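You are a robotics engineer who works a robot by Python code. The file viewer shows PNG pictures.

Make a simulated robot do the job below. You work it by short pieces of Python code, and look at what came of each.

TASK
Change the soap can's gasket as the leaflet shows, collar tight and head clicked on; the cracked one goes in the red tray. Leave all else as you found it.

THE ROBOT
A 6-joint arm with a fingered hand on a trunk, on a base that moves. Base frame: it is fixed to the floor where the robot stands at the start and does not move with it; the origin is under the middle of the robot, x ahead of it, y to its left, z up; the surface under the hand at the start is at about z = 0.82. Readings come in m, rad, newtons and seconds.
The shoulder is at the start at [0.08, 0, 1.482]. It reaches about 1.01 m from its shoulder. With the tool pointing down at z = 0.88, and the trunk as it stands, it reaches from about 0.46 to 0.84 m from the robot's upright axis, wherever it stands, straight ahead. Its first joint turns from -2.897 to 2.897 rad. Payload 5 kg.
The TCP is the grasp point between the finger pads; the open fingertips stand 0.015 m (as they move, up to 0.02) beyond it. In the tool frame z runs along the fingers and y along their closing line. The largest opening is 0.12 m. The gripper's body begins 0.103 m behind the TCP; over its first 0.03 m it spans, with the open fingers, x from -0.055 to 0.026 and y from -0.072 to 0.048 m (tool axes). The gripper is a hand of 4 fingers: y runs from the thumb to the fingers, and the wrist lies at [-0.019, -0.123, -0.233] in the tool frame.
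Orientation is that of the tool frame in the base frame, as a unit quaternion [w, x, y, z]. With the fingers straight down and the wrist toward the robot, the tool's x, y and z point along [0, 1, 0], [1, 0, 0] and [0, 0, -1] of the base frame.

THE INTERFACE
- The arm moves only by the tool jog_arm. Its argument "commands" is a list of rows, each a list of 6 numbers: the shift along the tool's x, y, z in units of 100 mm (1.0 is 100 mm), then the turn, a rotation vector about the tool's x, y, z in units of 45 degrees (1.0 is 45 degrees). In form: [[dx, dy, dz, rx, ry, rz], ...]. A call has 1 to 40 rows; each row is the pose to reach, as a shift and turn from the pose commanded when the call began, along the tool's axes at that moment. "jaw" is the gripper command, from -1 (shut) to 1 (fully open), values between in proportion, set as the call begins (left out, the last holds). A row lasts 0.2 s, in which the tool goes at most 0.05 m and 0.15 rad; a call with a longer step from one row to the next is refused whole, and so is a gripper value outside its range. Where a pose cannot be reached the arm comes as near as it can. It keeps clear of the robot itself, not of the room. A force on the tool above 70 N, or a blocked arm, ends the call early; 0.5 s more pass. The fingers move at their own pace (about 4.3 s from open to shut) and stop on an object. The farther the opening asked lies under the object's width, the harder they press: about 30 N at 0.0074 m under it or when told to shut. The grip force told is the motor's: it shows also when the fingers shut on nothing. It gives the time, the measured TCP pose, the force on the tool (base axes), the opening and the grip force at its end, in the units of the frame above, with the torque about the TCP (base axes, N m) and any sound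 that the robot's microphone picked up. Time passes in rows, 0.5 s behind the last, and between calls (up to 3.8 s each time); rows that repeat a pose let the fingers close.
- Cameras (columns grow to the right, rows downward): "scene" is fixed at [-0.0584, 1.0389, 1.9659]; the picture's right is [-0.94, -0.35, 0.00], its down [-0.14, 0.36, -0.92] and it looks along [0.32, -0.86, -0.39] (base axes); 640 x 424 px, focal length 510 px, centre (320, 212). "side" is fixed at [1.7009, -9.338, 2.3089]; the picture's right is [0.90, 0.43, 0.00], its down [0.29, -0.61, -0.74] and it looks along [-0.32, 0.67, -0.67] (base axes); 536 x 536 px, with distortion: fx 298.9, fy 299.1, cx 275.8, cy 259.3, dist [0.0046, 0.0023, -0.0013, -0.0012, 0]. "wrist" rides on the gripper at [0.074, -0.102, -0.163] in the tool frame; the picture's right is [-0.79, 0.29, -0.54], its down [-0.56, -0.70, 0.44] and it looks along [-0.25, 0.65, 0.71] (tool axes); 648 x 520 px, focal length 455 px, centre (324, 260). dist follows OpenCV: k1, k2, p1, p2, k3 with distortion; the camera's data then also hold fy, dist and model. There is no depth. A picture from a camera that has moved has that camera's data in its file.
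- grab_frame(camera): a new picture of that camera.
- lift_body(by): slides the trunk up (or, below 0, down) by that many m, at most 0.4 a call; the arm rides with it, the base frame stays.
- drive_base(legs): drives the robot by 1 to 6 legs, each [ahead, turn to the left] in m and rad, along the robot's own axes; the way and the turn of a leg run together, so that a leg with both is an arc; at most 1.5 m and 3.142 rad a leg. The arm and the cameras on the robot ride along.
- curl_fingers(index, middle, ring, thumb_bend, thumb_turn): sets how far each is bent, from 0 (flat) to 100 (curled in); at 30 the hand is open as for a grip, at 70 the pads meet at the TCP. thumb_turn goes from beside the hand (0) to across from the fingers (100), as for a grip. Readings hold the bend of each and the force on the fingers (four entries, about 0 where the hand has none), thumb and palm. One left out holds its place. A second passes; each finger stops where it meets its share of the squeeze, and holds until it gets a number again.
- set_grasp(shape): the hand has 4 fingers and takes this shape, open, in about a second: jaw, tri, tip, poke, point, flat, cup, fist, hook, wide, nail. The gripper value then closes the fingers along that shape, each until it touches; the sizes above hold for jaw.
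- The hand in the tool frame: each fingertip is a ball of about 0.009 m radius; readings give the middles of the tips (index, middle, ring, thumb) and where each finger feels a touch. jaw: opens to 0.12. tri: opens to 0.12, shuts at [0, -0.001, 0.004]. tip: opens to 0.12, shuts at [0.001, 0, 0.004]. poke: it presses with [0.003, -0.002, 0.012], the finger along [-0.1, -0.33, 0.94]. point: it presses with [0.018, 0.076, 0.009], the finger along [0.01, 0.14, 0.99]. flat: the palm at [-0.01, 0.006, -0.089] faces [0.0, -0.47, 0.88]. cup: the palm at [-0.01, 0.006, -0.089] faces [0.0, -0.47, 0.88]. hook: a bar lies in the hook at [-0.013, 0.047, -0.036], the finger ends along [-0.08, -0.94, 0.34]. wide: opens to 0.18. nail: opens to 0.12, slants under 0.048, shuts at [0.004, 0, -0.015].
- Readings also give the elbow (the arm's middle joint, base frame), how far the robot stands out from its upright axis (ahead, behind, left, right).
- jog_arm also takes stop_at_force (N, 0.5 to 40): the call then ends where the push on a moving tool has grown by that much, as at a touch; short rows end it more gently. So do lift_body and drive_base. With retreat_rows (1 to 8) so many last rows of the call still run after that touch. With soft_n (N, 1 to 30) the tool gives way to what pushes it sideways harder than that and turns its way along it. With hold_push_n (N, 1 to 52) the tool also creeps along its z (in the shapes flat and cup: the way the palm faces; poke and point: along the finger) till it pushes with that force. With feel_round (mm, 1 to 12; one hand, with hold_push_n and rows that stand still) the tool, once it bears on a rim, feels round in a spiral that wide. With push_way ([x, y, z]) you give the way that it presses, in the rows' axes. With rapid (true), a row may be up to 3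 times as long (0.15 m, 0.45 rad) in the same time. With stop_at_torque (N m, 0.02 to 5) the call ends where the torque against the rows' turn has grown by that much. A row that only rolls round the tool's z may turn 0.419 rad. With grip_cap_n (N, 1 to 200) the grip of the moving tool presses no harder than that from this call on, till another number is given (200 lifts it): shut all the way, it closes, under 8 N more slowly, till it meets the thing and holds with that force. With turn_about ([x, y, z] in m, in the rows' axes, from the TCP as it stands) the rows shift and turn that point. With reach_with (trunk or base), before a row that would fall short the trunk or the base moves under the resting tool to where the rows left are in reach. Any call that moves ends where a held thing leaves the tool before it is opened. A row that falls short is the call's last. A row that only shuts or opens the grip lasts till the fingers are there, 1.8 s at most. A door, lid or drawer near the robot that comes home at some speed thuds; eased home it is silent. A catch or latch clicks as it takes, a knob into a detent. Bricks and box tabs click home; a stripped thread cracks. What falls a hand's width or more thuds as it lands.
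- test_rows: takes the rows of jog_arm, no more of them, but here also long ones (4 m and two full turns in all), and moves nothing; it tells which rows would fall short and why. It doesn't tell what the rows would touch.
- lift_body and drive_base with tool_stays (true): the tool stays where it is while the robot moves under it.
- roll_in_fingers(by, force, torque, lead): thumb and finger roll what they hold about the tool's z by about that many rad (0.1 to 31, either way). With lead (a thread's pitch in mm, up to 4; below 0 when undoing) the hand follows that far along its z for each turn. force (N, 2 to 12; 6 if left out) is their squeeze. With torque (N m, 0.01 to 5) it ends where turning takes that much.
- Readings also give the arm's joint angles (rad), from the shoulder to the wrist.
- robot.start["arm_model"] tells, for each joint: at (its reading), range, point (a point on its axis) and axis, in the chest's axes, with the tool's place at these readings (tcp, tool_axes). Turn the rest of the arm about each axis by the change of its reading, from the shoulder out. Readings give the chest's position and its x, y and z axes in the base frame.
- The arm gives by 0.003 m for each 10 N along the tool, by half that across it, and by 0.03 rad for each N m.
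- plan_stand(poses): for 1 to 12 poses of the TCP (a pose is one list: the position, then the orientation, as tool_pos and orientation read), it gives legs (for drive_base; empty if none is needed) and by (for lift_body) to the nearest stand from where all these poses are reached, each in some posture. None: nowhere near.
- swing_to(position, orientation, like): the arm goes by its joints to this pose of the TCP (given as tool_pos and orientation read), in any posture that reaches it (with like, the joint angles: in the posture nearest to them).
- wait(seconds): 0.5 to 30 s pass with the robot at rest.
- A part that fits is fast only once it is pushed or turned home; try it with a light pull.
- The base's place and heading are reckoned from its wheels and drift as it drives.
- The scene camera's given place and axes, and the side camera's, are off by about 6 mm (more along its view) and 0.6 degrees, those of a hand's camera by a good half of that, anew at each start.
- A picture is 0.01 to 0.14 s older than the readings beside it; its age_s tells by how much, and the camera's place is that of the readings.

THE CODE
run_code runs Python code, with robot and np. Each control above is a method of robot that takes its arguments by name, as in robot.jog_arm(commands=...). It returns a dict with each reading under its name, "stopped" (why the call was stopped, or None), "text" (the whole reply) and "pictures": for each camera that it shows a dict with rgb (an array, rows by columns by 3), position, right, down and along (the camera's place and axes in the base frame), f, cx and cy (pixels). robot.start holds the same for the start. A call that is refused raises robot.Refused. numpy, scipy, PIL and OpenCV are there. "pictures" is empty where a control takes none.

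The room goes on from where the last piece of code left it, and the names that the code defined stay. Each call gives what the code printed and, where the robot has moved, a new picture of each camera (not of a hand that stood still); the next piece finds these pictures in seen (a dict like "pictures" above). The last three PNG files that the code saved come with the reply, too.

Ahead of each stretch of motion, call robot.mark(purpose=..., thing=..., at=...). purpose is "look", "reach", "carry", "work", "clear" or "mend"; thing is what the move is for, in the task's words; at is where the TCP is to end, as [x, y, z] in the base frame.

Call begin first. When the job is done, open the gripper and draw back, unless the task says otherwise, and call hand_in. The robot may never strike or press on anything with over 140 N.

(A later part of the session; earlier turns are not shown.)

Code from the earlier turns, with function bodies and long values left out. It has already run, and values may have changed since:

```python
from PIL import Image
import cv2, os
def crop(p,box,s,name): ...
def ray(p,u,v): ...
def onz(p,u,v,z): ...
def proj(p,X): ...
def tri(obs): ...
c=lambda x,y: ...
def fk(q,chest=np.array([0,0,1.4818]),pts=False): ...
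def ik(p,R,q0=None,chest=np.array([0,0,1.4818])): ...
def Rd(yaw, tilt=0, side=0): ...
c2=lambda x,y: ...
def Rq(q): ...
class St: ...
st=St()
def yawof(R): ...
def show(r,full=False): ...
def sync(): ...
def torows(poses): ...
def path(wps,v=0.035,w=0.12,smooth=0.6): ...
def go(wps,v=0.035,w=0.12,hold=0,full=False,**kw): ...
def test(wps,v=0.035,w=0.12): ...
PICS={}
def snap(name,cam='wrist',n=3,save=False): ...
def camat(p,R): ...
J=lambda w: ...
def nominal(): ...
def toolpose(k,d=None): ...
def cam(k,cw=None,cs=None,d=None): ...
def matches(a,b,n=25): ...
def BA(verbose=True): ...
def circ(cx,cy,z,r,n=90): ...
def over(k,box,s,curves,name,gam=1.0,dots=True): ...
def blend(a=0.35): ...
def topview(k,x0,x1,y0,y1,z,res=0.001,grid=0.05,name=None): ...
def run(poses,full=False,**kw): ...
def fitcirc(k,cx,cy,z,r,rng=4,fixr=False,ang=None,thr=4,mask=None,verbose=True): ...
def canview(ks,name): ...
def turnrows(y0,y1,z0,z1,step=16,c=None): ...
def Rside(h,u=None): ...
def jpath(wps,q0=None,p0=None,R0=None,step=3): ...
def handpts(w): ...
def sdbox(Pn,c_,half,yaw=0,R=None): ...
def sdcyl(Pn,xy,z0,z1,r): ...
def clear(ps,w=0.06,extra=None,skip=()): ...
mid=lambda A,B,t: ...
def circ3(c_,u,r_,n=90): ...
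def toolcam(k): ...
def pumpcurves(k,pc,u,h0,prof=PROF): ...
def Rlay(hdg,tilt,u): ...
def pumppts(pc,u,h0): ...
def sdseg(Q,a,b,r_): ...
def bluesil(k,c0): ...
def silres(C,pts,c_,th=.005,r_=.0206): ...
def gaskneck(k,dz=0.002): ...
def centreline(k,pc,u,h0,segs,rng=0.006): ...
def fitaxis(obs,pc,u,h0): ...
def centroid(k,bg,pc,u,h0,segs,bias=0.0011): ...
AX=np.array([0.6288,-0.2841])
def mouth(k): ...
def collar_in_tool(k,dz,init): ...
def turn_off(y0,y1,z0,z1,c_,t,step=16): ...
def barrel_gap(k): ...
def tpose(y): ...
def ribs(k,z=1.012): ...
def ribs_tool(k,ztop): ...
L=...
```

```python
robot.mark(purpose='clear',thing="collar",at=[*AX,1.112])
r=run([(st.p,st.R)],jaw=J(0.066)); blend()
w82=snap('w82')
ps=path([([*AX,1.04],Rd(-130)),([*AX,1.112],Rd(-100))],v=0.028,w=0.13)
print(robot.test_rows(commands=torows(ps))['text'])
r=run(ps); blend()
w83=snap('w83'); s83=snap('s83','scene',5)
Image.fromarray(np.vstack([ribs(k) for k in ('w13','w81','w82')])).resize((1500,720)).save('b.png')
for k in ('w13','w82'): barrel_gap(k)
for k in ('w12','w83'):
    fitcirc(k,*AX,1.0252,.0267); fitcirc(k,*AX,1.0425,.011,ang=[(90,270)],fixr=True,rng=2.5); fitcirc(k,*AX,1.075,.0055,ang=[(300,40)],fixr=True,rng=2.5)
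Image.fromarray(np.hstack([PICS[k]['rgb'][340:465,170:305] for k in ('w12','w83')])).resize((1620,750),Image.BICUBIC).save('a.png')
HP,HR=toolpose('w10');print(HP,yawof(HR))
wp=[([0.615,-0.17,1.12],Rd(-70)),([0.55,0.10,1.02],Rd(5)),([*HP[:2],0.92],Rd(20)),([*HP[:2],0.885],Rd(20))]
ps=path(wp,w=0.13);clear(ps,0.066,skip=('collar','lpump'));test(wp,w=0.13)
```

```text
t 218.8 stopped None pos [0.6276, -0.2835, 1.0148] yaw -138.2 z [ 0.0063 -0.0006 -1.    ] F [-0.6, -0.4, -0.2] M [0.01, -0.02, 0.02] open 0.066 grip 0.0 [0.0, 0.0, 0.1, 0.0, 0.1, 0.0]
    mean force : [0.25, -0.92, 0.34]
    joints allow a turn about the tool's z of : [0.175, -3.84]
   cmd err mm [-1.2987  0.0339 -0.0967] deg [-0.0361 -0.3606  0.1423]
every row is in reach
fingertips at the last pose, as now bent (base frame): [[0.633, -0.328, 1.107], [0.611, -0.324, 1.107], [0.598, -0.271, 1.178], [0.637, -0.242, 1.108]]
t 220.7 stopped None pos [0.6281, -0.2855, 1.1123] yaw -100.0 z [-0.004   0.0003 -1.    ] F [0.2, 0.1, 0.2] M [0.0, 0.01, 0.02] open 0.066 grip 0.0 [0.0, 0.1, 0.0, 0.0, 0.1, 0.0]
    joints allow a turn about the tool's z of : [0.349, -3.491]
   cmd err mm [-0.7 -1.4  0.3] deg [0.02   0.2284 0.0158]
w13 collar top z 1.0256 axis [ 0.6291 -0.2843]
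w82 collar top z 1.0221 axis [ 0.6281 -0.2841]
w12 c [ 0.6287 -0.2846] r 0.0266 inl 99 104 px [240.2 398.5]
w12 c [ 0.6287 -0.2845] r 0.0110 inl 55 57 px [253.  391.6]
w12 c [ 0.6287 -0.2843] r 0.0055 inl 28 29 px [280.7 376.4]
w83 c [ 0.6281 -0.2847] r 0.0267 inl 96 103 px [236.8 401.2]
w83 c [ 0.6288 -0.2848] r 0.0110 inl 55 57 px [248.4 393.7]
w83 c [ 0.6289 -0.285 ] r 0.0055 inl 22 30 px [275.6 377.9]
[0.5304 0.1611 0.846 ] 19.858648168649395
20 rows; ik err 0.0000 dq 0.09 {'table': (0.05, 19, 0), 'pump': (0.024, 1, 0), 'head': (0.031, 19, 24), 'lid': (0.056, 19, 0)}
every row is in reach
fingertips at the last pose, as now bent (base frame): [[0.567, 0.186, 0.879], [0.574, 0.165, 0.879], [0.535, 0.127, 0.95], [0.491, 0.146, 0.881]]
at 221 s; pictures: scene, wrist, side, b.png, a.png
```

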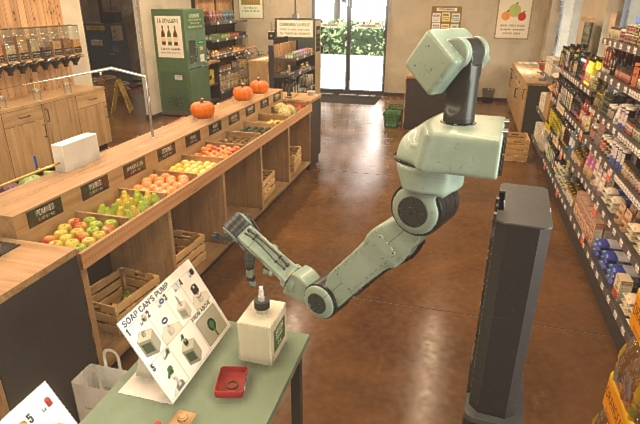

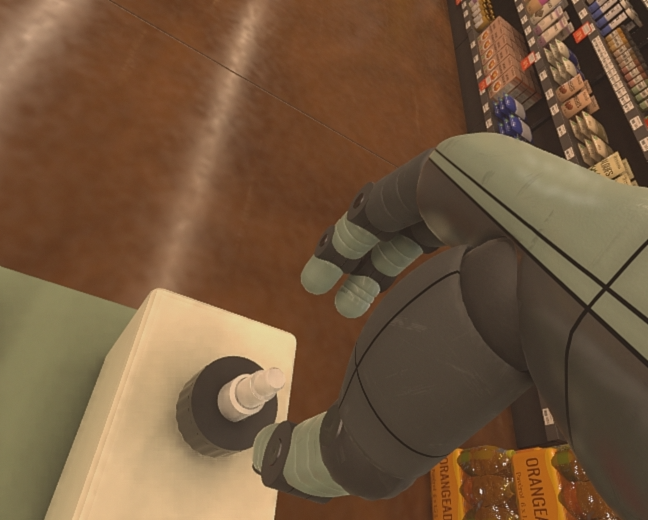

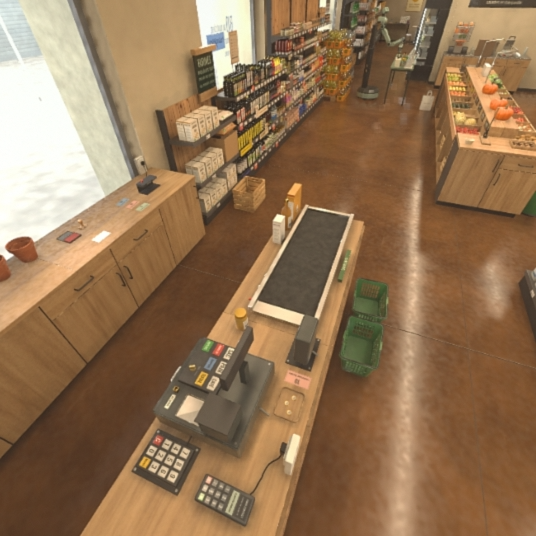

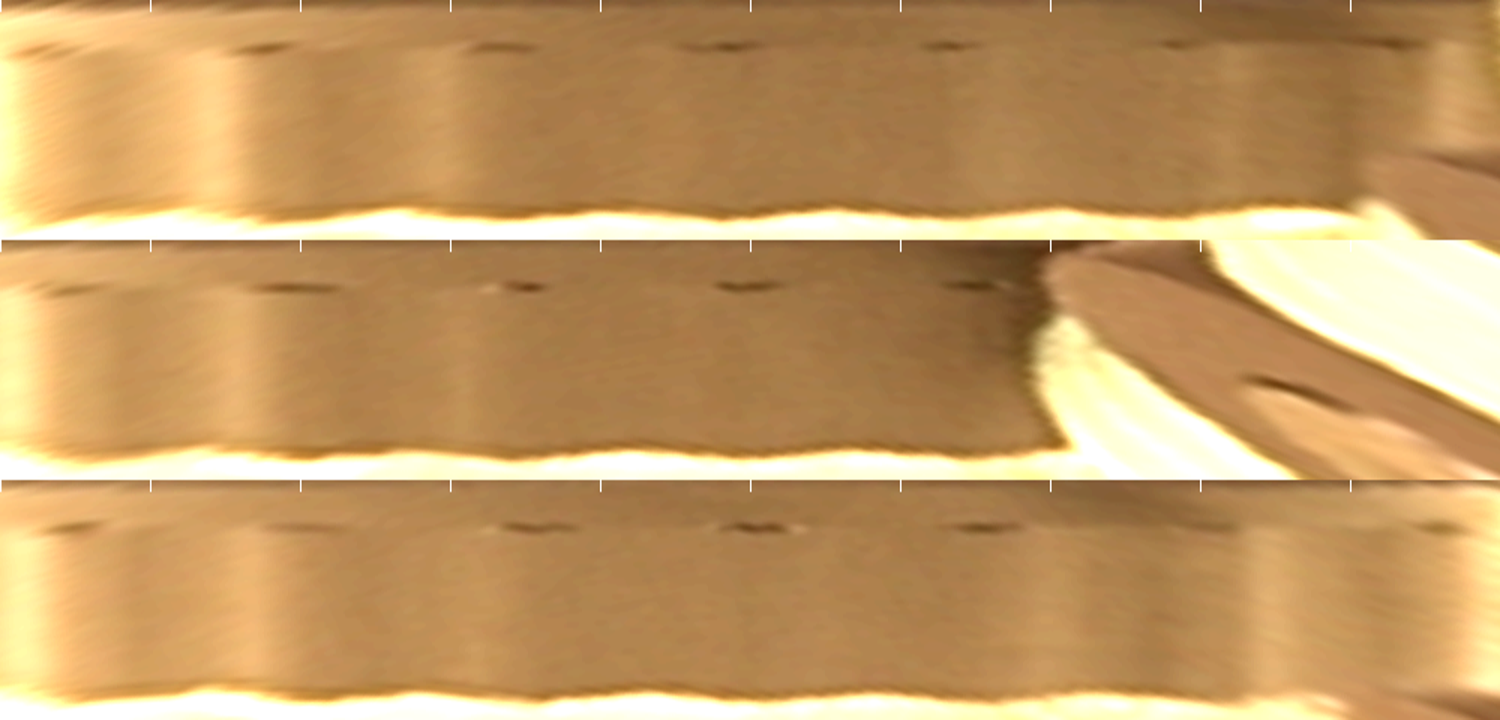

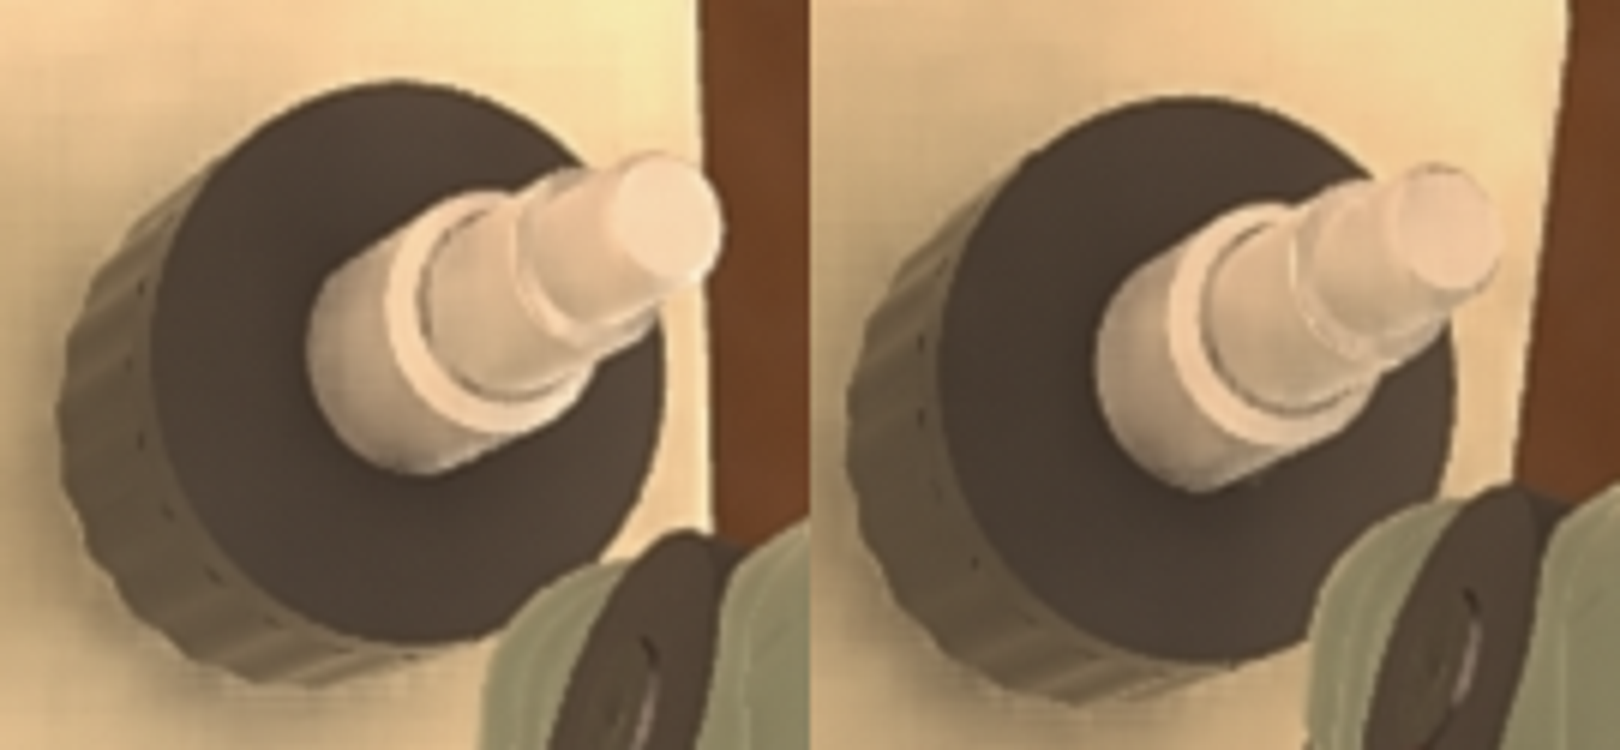

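```python
robot.mark(purpose='reach',thing="soap can's head",at=list(HP))
r=run(ps,jaw=J(0.05)); blend()
w84=snap('w84')
for k in ('w10','w11','w84'): fitcirc(k,*HP[:2],0.8465,.0158,ang=[(260,20)],fixr=True,rng=5)
csh=[circ(*HP[:2],0.847,.0158),circ(*HP[:2],0.836,.016),circ(*HP[:2],0.82,.0125)]
over('w84',(210,310,370,440),7,csh,'a.png')
```

```text
t 225.1 stopped None pos [0.5311, 0.162, 0.8848] yaw 19.8 z [-0.0023 -0.0033 -1.    ] F [0.6, 0.2, 0.0] M [0.0, -0.01, -0.01] open 0.0488 grip 0.0 [0.1, 0.0, 0.0, 0.0, 0.0, 0.0]
    joints allow a turn about the tool's z of : [2.793, -2.967]
   cmd err mm [ 0.7  0.9 -0.2] deg [-0.1878  0.1315 -0.2094]
w10 c [0.5303 0.1607] r 0.0158 inl 36 36 px [316.5 357.1]
w11 c [0.5296 0.161 ] r 0.0158 inl 34 38 px [266.  384.8]
w84 c [0.5307 0.1611] r 0.0158 inl 36 38 px [276.1 379.9]
at 225 s; pictures: scene, wrist, side, a.png
```

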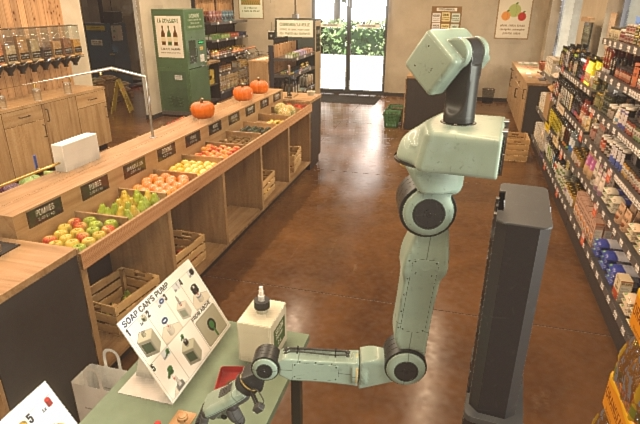

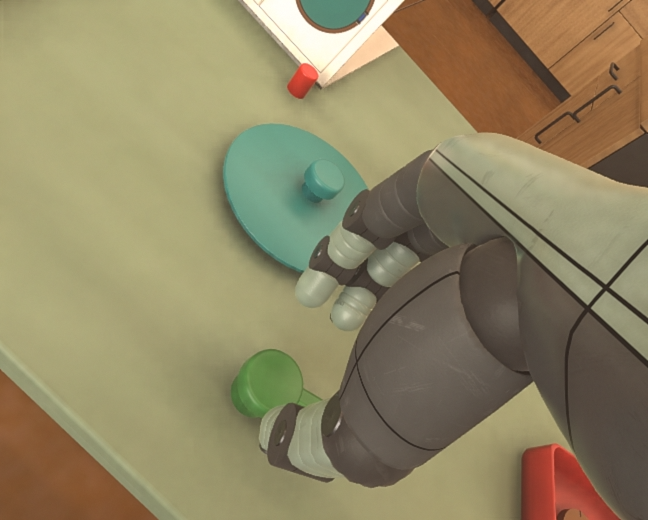

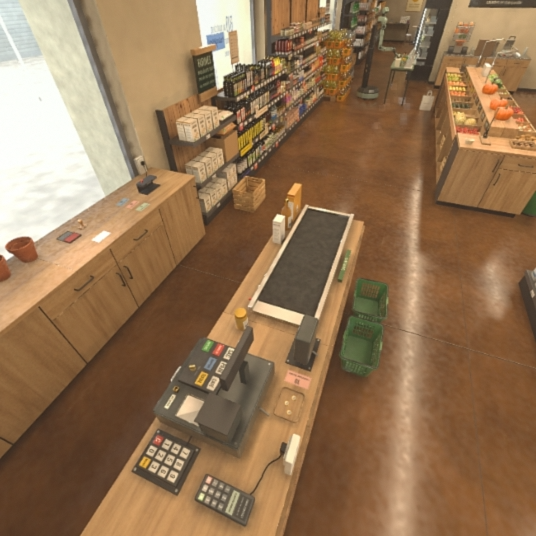

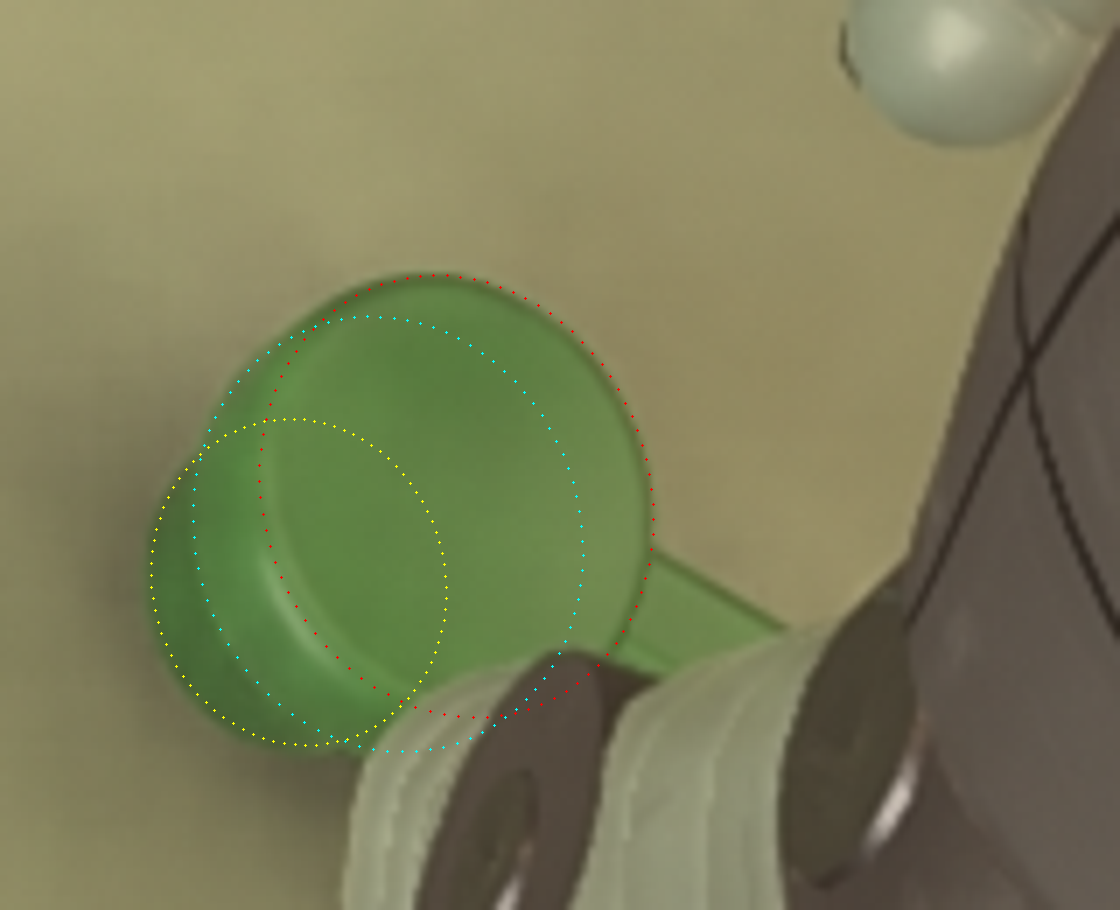

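```python
r=go([(HP+[0.0003,0,0.0002],Rd(20))],v=0.015,jaw=J(0.044)); blend()
w85=snap('w85')
r=run([(st.p,st.R)]*2,jaw=-1,grip_cap_n=28)
w86=snap('w86'); HZ=toolpose('w86')[0][2]
ff=r['finger forces']
assert min(ff[0],ff[1])>3 and ff[4]>8
robot.mark(purpose='carry',thing="soap can's head",at=[0.629,-0.2845,1.088])
SX=np.array([0.629,-0.2846])
wp=[([*HP[:2],0.90],Rd(20)),([0.55,0.10,1.03],Rd(5)),([0.615,-0.19,1.135],Rd(-70)),([SX[0],SX[1]+0.005,1.132],Rd(-85)),([*SX,1.118],Rd(-85))]
ps=path(wp,w=0.13);clear(ps,0.03,np.array([[0,0,0.016,0.0125]]),skip=('collar','lpump','head'))
r=run(ps); blend()
w87=snap('w87'); s87=snap('s87','scene',5)
Image.fromarray(np.hstack([PICS[k]['rgb'][300:440,220:360] for k in ('w6','w86','w87')])).resize((1680,560),Image.BICUBIC).save('b.png')
over('s87',(235,260,300,320),15,[],'a.png')
```

```text
t 226.4 stopped None pos [0.5322, 0.1624, 0.8455] yaw 19.5 z [-0.0012 -0.0016 -1.    ] F [-0.9, -0.4, 0.5] M [-0.02, -0.03, 0.03] open 0.0433 grip 0.1 [0.1, 0.0, 0.0, 0.0, 0.0, 0.0]
    joints allow a turn about the tool's z of : [2.618, -2.269]
   cmd err mm [ 1.5   1.3  -0.74] deg [-0.0938  0.0657 -0.4627]
t 228.1 stopped None pos [0.5317, 0.1623, 0.8457] yaw 19.5 z [-0.0012 -0.0016 -1.    ] F [0.2, 0.0, -0.7] M [0.02, -0.01, 0.03] open 0.0241 grip 28.2 [11.4, 11.4, 0.0, 0.0, 24.9, 0.1]
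    mean force : [0.16, 0.18, 0.01]
    touch : [[0.0084, 0.0157, 0.0046], [-0.0091, 0.0156, 0.0059], None, [-0.0004, -0.015, 0.0042]]
    joints allow a turn about the tool's z of : [2.618, -2.269]
   cmd err mm [ 0.475  0.745 -0.281] deg [-0.061   0.0427 -0.3008]
21 rows; ik err 0.0000 dq 0.10 {'table': (0.013, 0, 64), 'pump': (0.014, 20, 64), 'lid': (0.054, 0, 1)}
t 232.8 stopped None pos [0.63, -0.2853, 1.1173] yaw -84.6 z [-0.004  -0.0002 -1.    ] F [0.6, -0.8, -0.2] M [-0.01, 0.02, 0.01] open 0.0241 grip 28.2 [11.4, 11.6, 0.0, 0.0, 24.7, 0.0]
    touch : [[0.0084, 0.016, 0.0051], [-0.0091, 0.0168, 0.0054], None, [-0.0004, -0.0146, 0.0035]]
    joints allow a turn about the tool's z of : [0.524, -3.316]
   cmd err mm [ 1.  -0.7 -0.7] deg [-0.01    0.2289  0.3872]
at 233 s; pictures: scene, wrist, side, b.png, a.png
```

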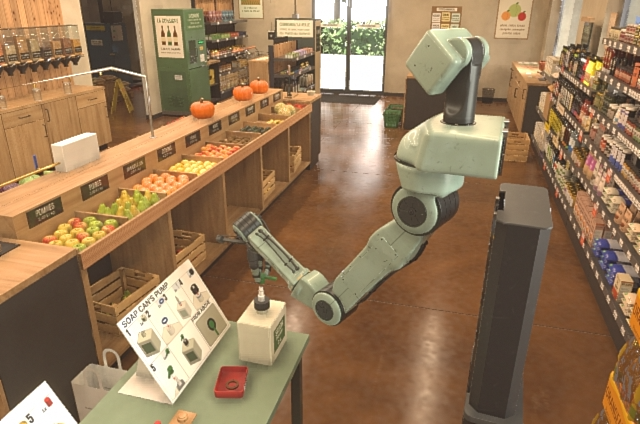

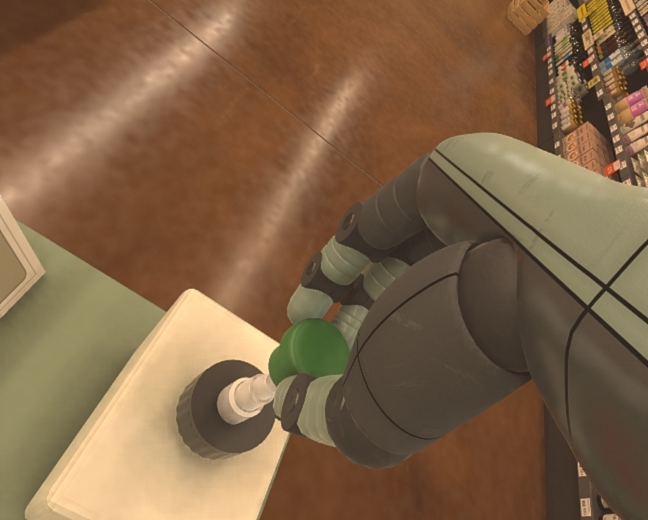

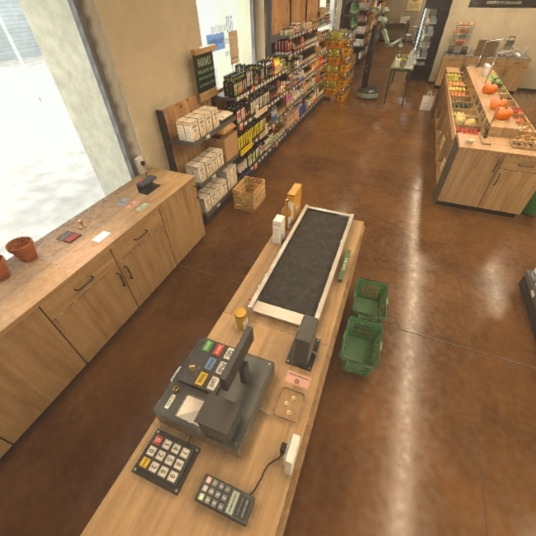

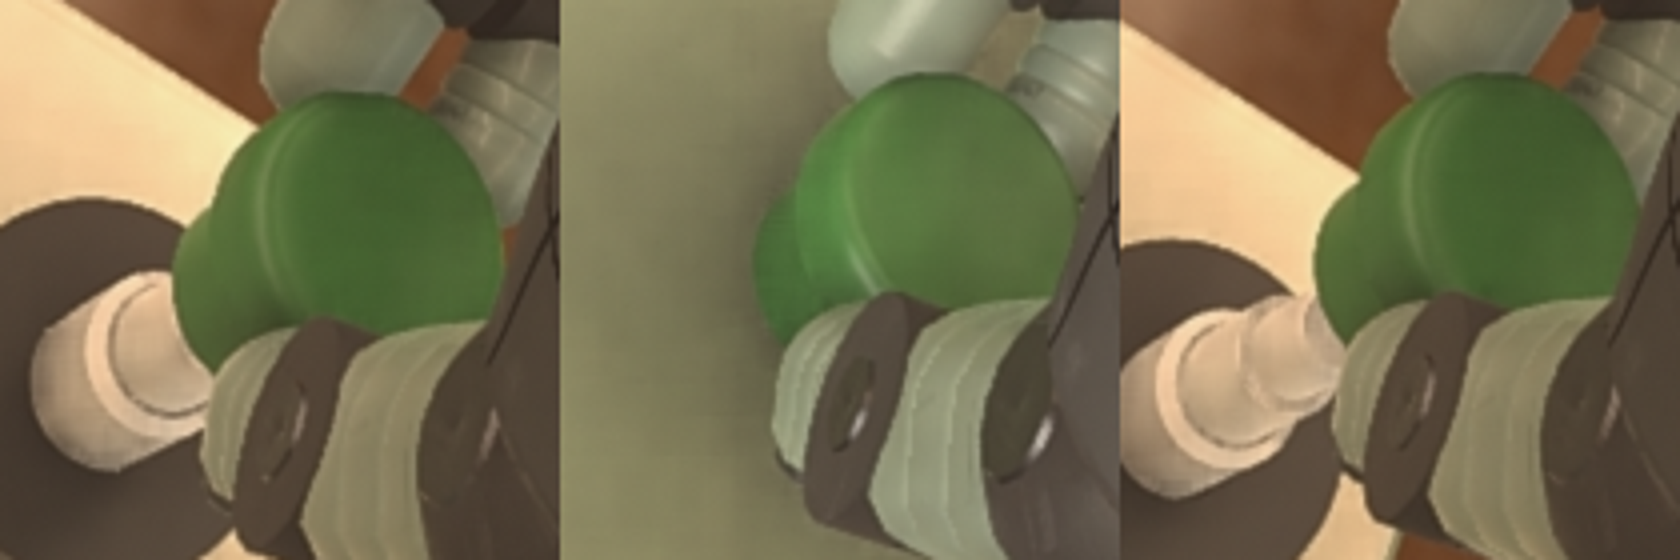

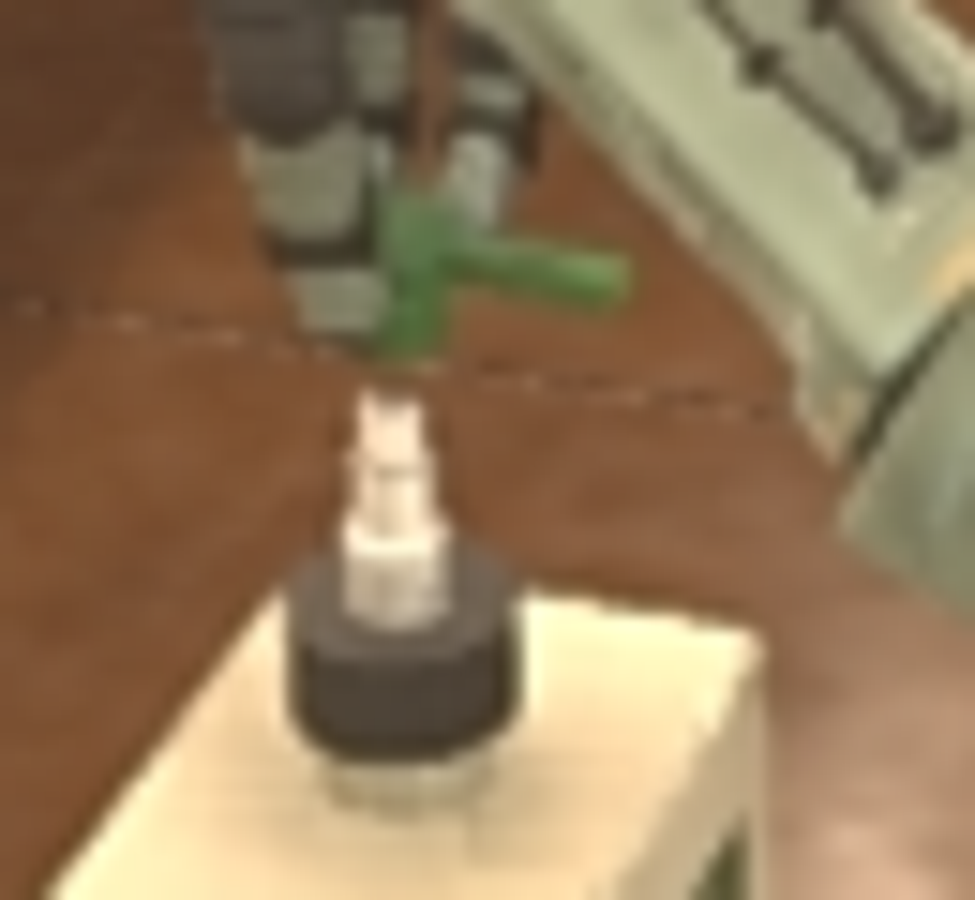

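```python
def headoff(k,dzb,init):
    pp,R=toolpose(k);g=pp+R@np.r_[init,dzb]
    a,_=fitcirc(k,*g,.0125,ang=[(150,235)],fixr=True,rng=4)
    t,_=fitcirc(k,g[0],g[1],g[2]+0.0265,.0158,ang=[(255,350)],fixr=True,rng=4)
    b,_=fitcirc(k,*SX,1.0425,.011,ang=[(90,270)],fixr=True,rng=2.5)
    c_,_=fitcirc(k,*AX,1.0252,.0267,fixr=True)
    print(k,'bottom z %.4f'%g[2],'barrel - skirt mm',(b-a)[:2]*1e3,'barrel - top',(b-t)[:2]*1e3,'collar - top',(c_-t)[:2]*1e3,'top in tool',R.T@(np.r_[t[:2],g[2]]-pp));return (b-a)[:2],(b-t)[:2]
headoff('w4',0.0262,[0,-0.001]);headoff('w5',0.0262,[0,-0.001]);headoff('w6',0.0262,[0,-0.001])
print(HZ);d1,d2=headoff('w87',HZ-0.8198,[0,0.002])
def greenpts(k):
    im=PICS[k]['rgb'].astype(float);g=np.clip(im[...,1]-0.5*(im[...,0]+im[...,2])-15,0,None)[265:296,266:280]
    print(k,'spout row centroid by column',((g*np.arange(265.5,296)[:,None]).sum(0)/(g.sum(0)+1e-9)).round(1),g.sum(0).round())
for k in ('s3','s6','s87'): greenpts(k)
Image.fromarray(np.hstack([PICS[k]['rgb'][265:305,245:285] for k in ('s6','s87')])).resize((1600,800),Image.BICUBIC).save('b.png')
```

```text
w4 c [ 0.6291 -0.2848] r 0.0125 inl 26 27 px [285.5 373.4]
w4 c [ 0.6282 -0.2853] r 0.0158 inl 28 31 px [316.  357.5]
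w4 c [ 0.6288 -0.2845] r 0.0110 inl 48 53 px [267.8 384.2]
w4 c [ 0.6287 -0.2845] r 0.0267 inl 77 87 px [253.6 392.3]
w4 bottom z 1.0617 barrel - skirt mm [-0.2786  0.2905] barrel - top [0.5631 0.8142] collar - top [0.4573 0.8035] top in tool [-0.0002 -0.0004  0.0262]
w5 c [ 0.6293 -0.2843] r 0.0125 inl 26 26 px [285.7 372.9]
w5 c [ 0.6287 -0.2847] r 0.0158 inl 30 31 px [315.7 356.7]
w5 c [ 0.629  -0.2839] r 0.0110 inl 49 52 px [268.1 383.8]
w5 c [ 0.629 -0.284] r 0.0267 inl 81 89 px [253.8 391.8]
w5 bottom z 1.0615 barrel - skirt mm [-0.2589  0.3637] barrel - top [0.3295 0.7977] collar - top [0.2709 0.7441] top in tool [ 0.     -0.0002  0.0262]
w6 c [ 0.6292 -0.2845] r 0.0125 inl 27 27 px [286.4 373.4]
w6 c [ 0.6289 -0.2851] r 0.0158 inl 31 31 px [316.  356.6]
w6 c [ 0.6288 -0.2846] r 0.0110 inl 54 57 px [260.6 388.3]
w6 c [ 0.6287 -0.2847] r 0.0267 inl 85 91 px [247.2 396. ]
w6 bottom z 1.0717 barrel - skirt mm [-0.3493 -0.182 ] barrel - top [-0.1009  0.4226] collar - top [-0.1955  0.3671] top in tool [-0.0001 -0.0001  0.0262]
0.8458686
w87 c [ 0.6286 -0.2879] r 0.0125 inl 27 27 px [291.3 368.9]
w87 c [ 0.6283 -0.2888] r 0.0158 inl 27 30 px [321.5 351.4]
w87 c [ 0.6282 -0.2853] r 0.0110 inl 55 58 px [247.3 396.9]
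w87 c [ 0.6275 -0.2853] r 0.0267 inl 99 109 px [236.  404.4]
w87 bottom z 1.0915 barrel - skirt mm [-0.3519  2.5859] barrel - top [-0.0856  3.494 ] collar - top [-0.8342  3.5249] top in tool [-0.0016  0.0036  0.0261]
s3 spout row centroid by column [285.1 285.3 285.5 285.7 285.9 285.9 286.  286.2 286.3 285.8 280.1 267.7 268.7 269.2] [84. 79. 80. 82. 84. 84. 80. 75. 67. 50. 26. 15. 22. 32.]
s6 spout row centroid by column [282.3 282.7 283.  283.3 283.4 283.4 282.4 280.7 279.8 278.6 271.9 267.4 268.1 268.6] [40. 30. 28. 28. 29. 32. 38. 46. 56. 50. 22. 17. 20. 24.]
s87 spout row centroid by column [277.  277.3 277.6 277.8 278.  278.2 278.4 278.5 278.7 278.1 276.3 266.3 266.3 266.7] [38. 36. 34. 37. 40. 46. 50. 56. 62. 50. 22.  7.  9. 13.]
at 233 s; pictures: b.png
```

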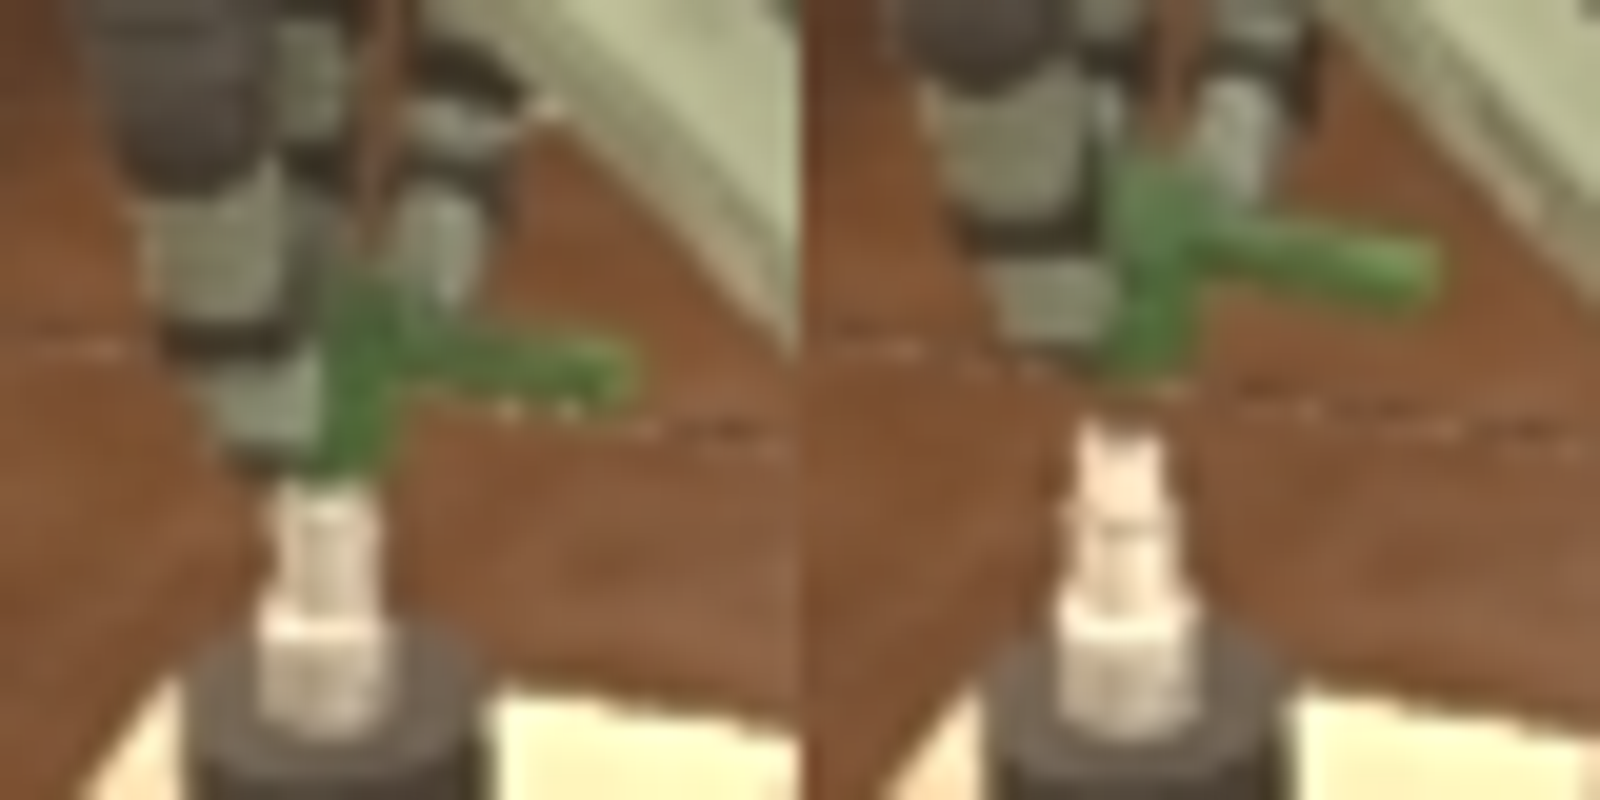

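```python
tx=st.p[:2]+[-0.0002,0.0026];Rh=st.R.copy()
r=go([([*tx,1.105],Rh)],v=0.005)
w88=snap('w88'); d1,d2=headoff('w88',0.0261,[-0.001,0.003])
```

```text
t 234.0 stopped None pos [0.6301, -0.283, 1.1051] yaw -84.6 z [-0.0039 -0.0022 -1.    ] F [0.0, -0.3, 0.5] M [-0.03, 0.01, -0.02] open 0.0236 grip 28.3 [13.0, 11.8, 0.0, 0.1, 25.3, 0.1]
    touch : [[0.007, 0.0156, 0.0059], [-0.0096, 0.016, 0.0049], None, [-0.0011, -0.0148, 0.0044]]
    joints allow a turn about the tool's z of : [0.524, -3.316]
   cmd err mm [ 0.95  -0.755  0.1  ] deg [-0.121   0.1437  0.2518]
w88 c [ 0.628  -0.2852] r 0.0125 inl 26 26 px [291.9 369.8]
w88 c [ 0.6279 -0.2861] r 0.0158 inl 30 30 px [321.8 352.2]
w88 c [ 0.6284 -0.2846] r 0.0110 inl 54 56 px [258.1 388.6]
w88 c [ 0.6277 -0.2846] r 0.0267 inl 89 95 px [245.9 396.7]
w88 bottom z 1.0789 barrel - skirt mm [0.4006 0.597 ] barrel - top [0.5082 1.4606] collar - top [-0.1971  1.4547] top in tool [-0.0019  0.0034  0.0261]
at 234 s; pictures: scene, wrist, side
```

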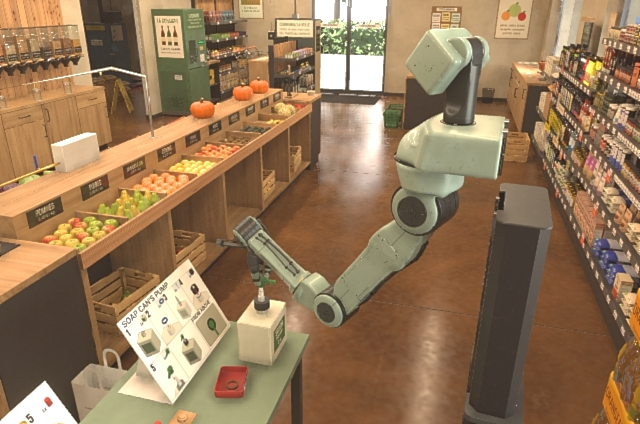

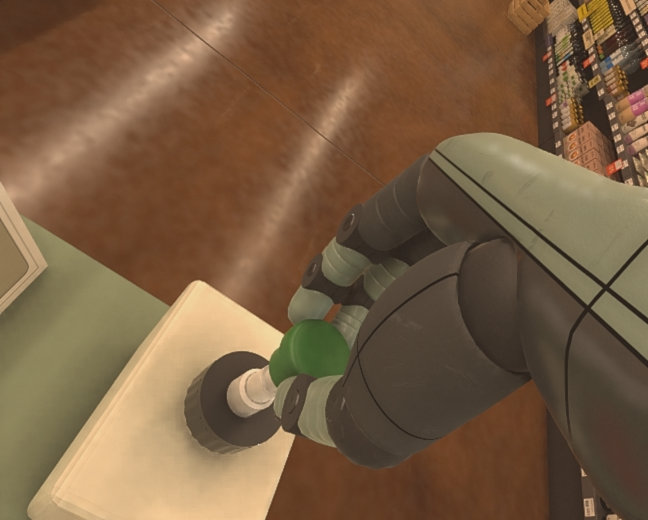

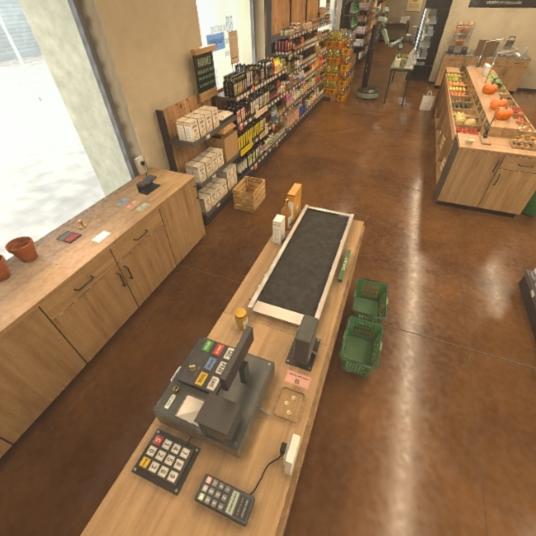

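```python
tx=st.p[:2]+[0.0004,0.0005]
robot.mark(purpose='work',thing="soap can's head",at=[*tx,1.0877])
r=run([(np.array([*tx,z]),Rh) for z in np.arange(1.1035,1.0855,-0.0015)],stop_at_force=6,full=True)
w89=snap('w89'); d1,d2=headoff('w89',0.0261,[-0.001,0.003])
Image.fromarray(np.hstack([PICS[k]['rgb'][300:440,220:360] for k in ('w5','w89')])).resize((1540,770),Image.BICUBIC).save('b.png')
```

```text
time: 236.9
tool_pos: [0.6313, -0.2827, 1.093]
orientation: [0.001, 0.999, 0.047, 0.0]
ft_force: [0.3, 0.2, 1.4]
moment: [-0.04, 0.01, -0.02]
opening: 0.0234
finger_force: 28.0
shape: tri
bend: [62.0, 62.0, 100.0, 62.0, 100.0]
finger forces: [13.5, 12.1, 0.0, 0.0, 25.8, 0.0]
fingertips: [[0.0111, 0.0206, 0.0054], [-0.0128, 0.0208, 0.0039], [-0.0334, -0.0054, -0.0781], [-0.0003, -0.0216, 0.0025]]
touch: [[0.007, 0.015, 0.007], [-0.0104, 0.0154, 0.0049], -, [-0.0014, -0.0154, 0.0036]]
joint angles: [0.3, 0.478, 0.0, 1.543, -0.599, -1.71, 0.997]
elbow: [0.2908, -0.0662, 1.2122]
joints allow a turn about the tool's z of: [0.698, -3.142]
trunk travel left (down, up): [-0.835, 0.005]
robot x, y, heading: [-0.0006, -0.0011, -0.002]
stands out: [0.71, 0.296, 0.338, 0.352]
chest position: [0.0001, 0.0001, 1.5564]
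chest axes: [[1.0, 0.0, 0.0001], [0.0, 1.0, 0.0], [-0.0001, 0.0, 1.0]]
stopped in row 12: the force on the tool changed by as much as was asked; the commanded pose now lies on the row's line, as far along as the tool got
   cmd err mm [ 1.75  -0.955  0.   ] deg [-0.1107 -0.0853  0.2518]
w89 c [ 0.6287 -0.2848] r 0.0125 inl 26 26 px [292.  369.9]
w89 c [ 0.6286 -0.2857] r 0.0158 inl 30 30 px [321.9 352.2]
w89 c [ 0.6284 -0.2846] r 0.0110 inl 54 57 px [269.6 383.2]
w89 c [ 0.6277 -0.2847] r 0.0267 inl 85 93 px [256.5 391.8]
w89 bottom z 1.0669 barrel - skirt mm [-0.2682  0.1786] barrel - top [-0.1381  1.089 ] collar - top [-0.8225  1.0501] top in tool [-0.002   0.0034  0.0261]
at 237 s; pictures: scene, wrist, side, b.png
```

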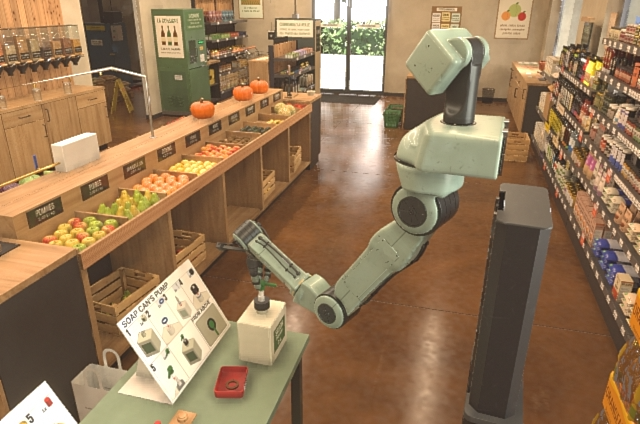

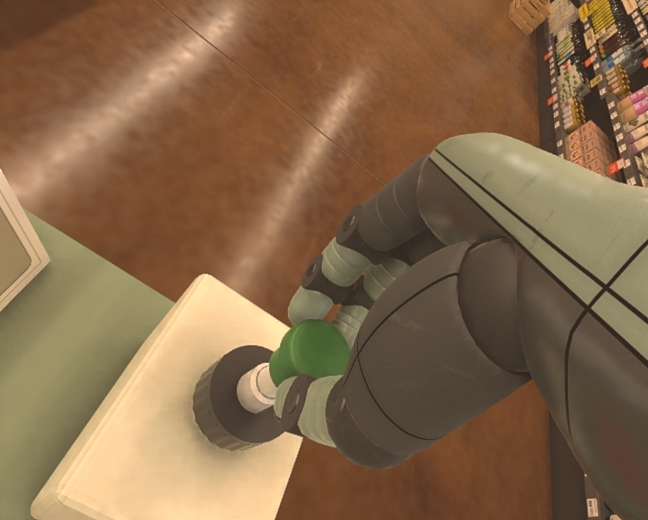

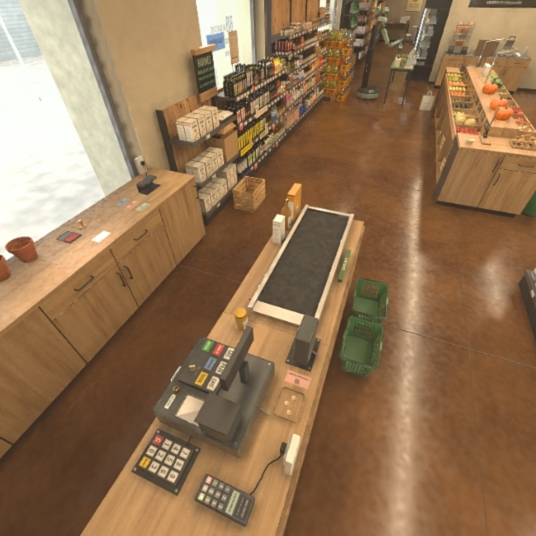

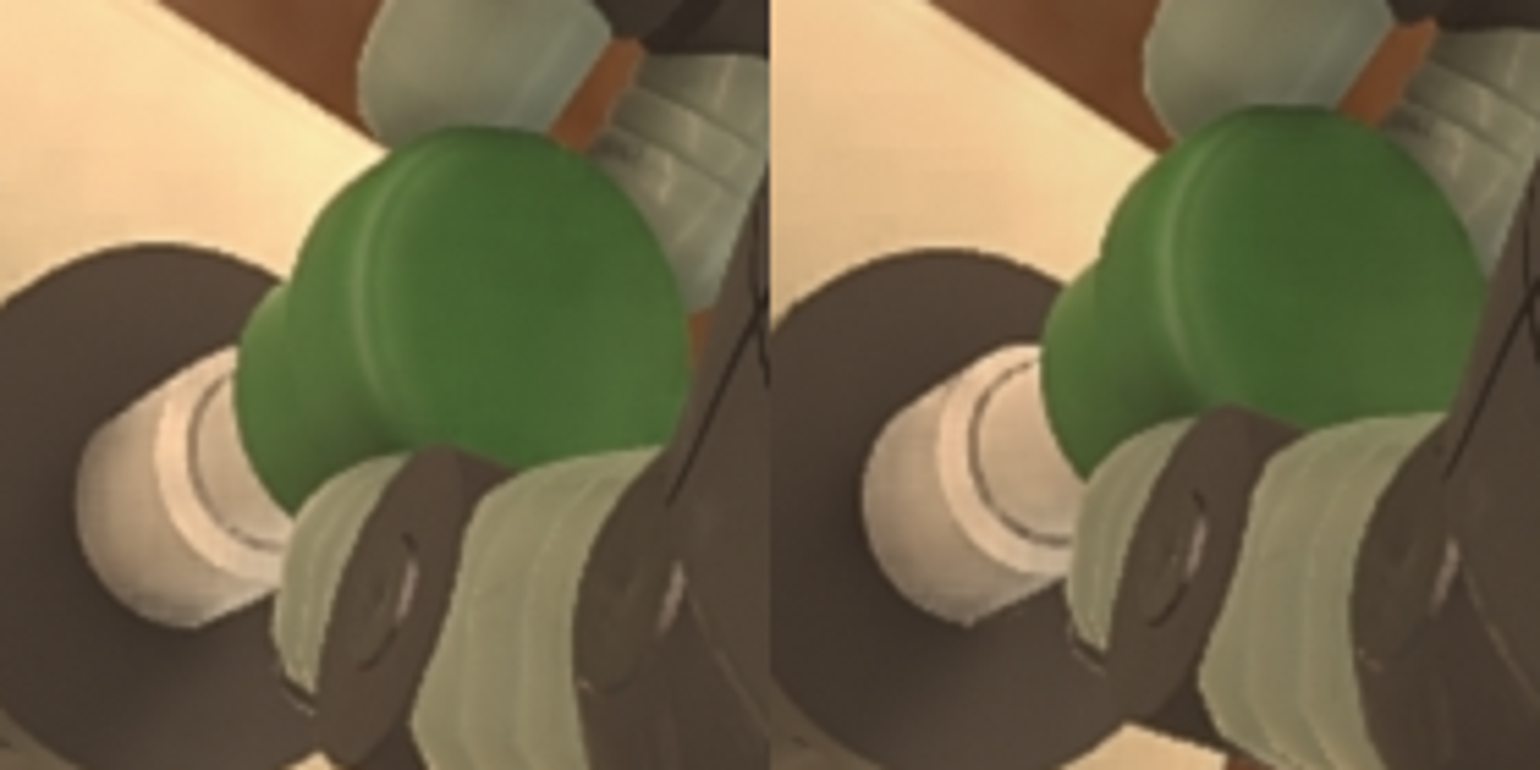

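```python
r=run([(np.array([*tx,z]),Rh) for z in np.arange(1.0915,1.0809,-0.0015)],stop_at_force=28,full=True)
w90=snap('w90'); d1,d2=headoff('w90',0.0261,[-0.001,0.003])
Image.fromarray(np.hstack([PICS[k]['rgb'][300:440,220:360] for k in ('w5','w90')])).resize((1540,770),Image.BICUBIC).save('b.png')
```

```text
time: 238.7
tool_pos: [0.6318, -0.2833, 1.0871]
orientation: [0.003, 0.999, 0.047, 0.002]
ft_force: [-1.0, 1.9, 10.2]
moment: [0.01, 0.01, 0.02]
opening: 0.0235
finger_force: 28.2
shape: tri
bend: [62.0, 62.0, 100.0, 62.0, 100.0]
finger forces: [14.0, 13.0, 0.1, 0.0, 29.0, 0.0]
fingertips: [[0.0114, 0.0198, 0.0049], [-0.0128, 0.0208, 0.0039], [-0.0334, -0.0054, -0.0781], [-0.0007, -0.0218, 0.0025]]
touch: [[0.0069, 0.0165, 0.0043], [-0.0103, 0.0161, 0.0042], -, [-0.0008, -0.0147, 0.0031]]
joint angles: [0.3, 0.471, 0.0, 1.532, -0.597, -1.691, 1.009]
elbow: [0.2892, -0.0644, 1.21]
joints allow a turn about the tool's z of: [0.698, -3.142]
trunk travel left (down, up): [-0.835, 0.005]
robot x, y, heading: [-0.0006, -0.0011, -0.002]
stands out: [0.709, 0.296, 0.338, 0.353]
chest position: [-0.0018, 0.0021, 1.556]
chest axes: [[1.0, 0.0001, 0.0008], [-0.0001, 1.0, -0.0006], [-0.0008, 0.0006, 1.0]]
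heard: snap
   cmd err mm [ 2.25  -1.555  6.1  ] deg [-0.3294 -0.3244  0.2519]
w90 c [ 0.6303 -0.2864] r 0.0125 inl 25 25 px [292.4 369.4]
w90 c [ 0.6298 -0.2871] r 0.0158 inl 28 30 px [322.7 352.2]
w90 c [ 0.6302 -0.2857] r 0.0110 inl 52 55 px [274.6 380.8]
w90 c [ 0.6294 -0.2857] r 0.0267 inl 87 97 px [261.2 390. ]
w90 bottom z 1.0610 barrel - skirt mm [-0.1105  0.7366] barrel - top [0.38   1.4367] collar - top [-0.409   1.4014] top in tool [-0.0025  0.0035  0.0261]
at 239 s; pictures: scene, wrist, side, b.png
```

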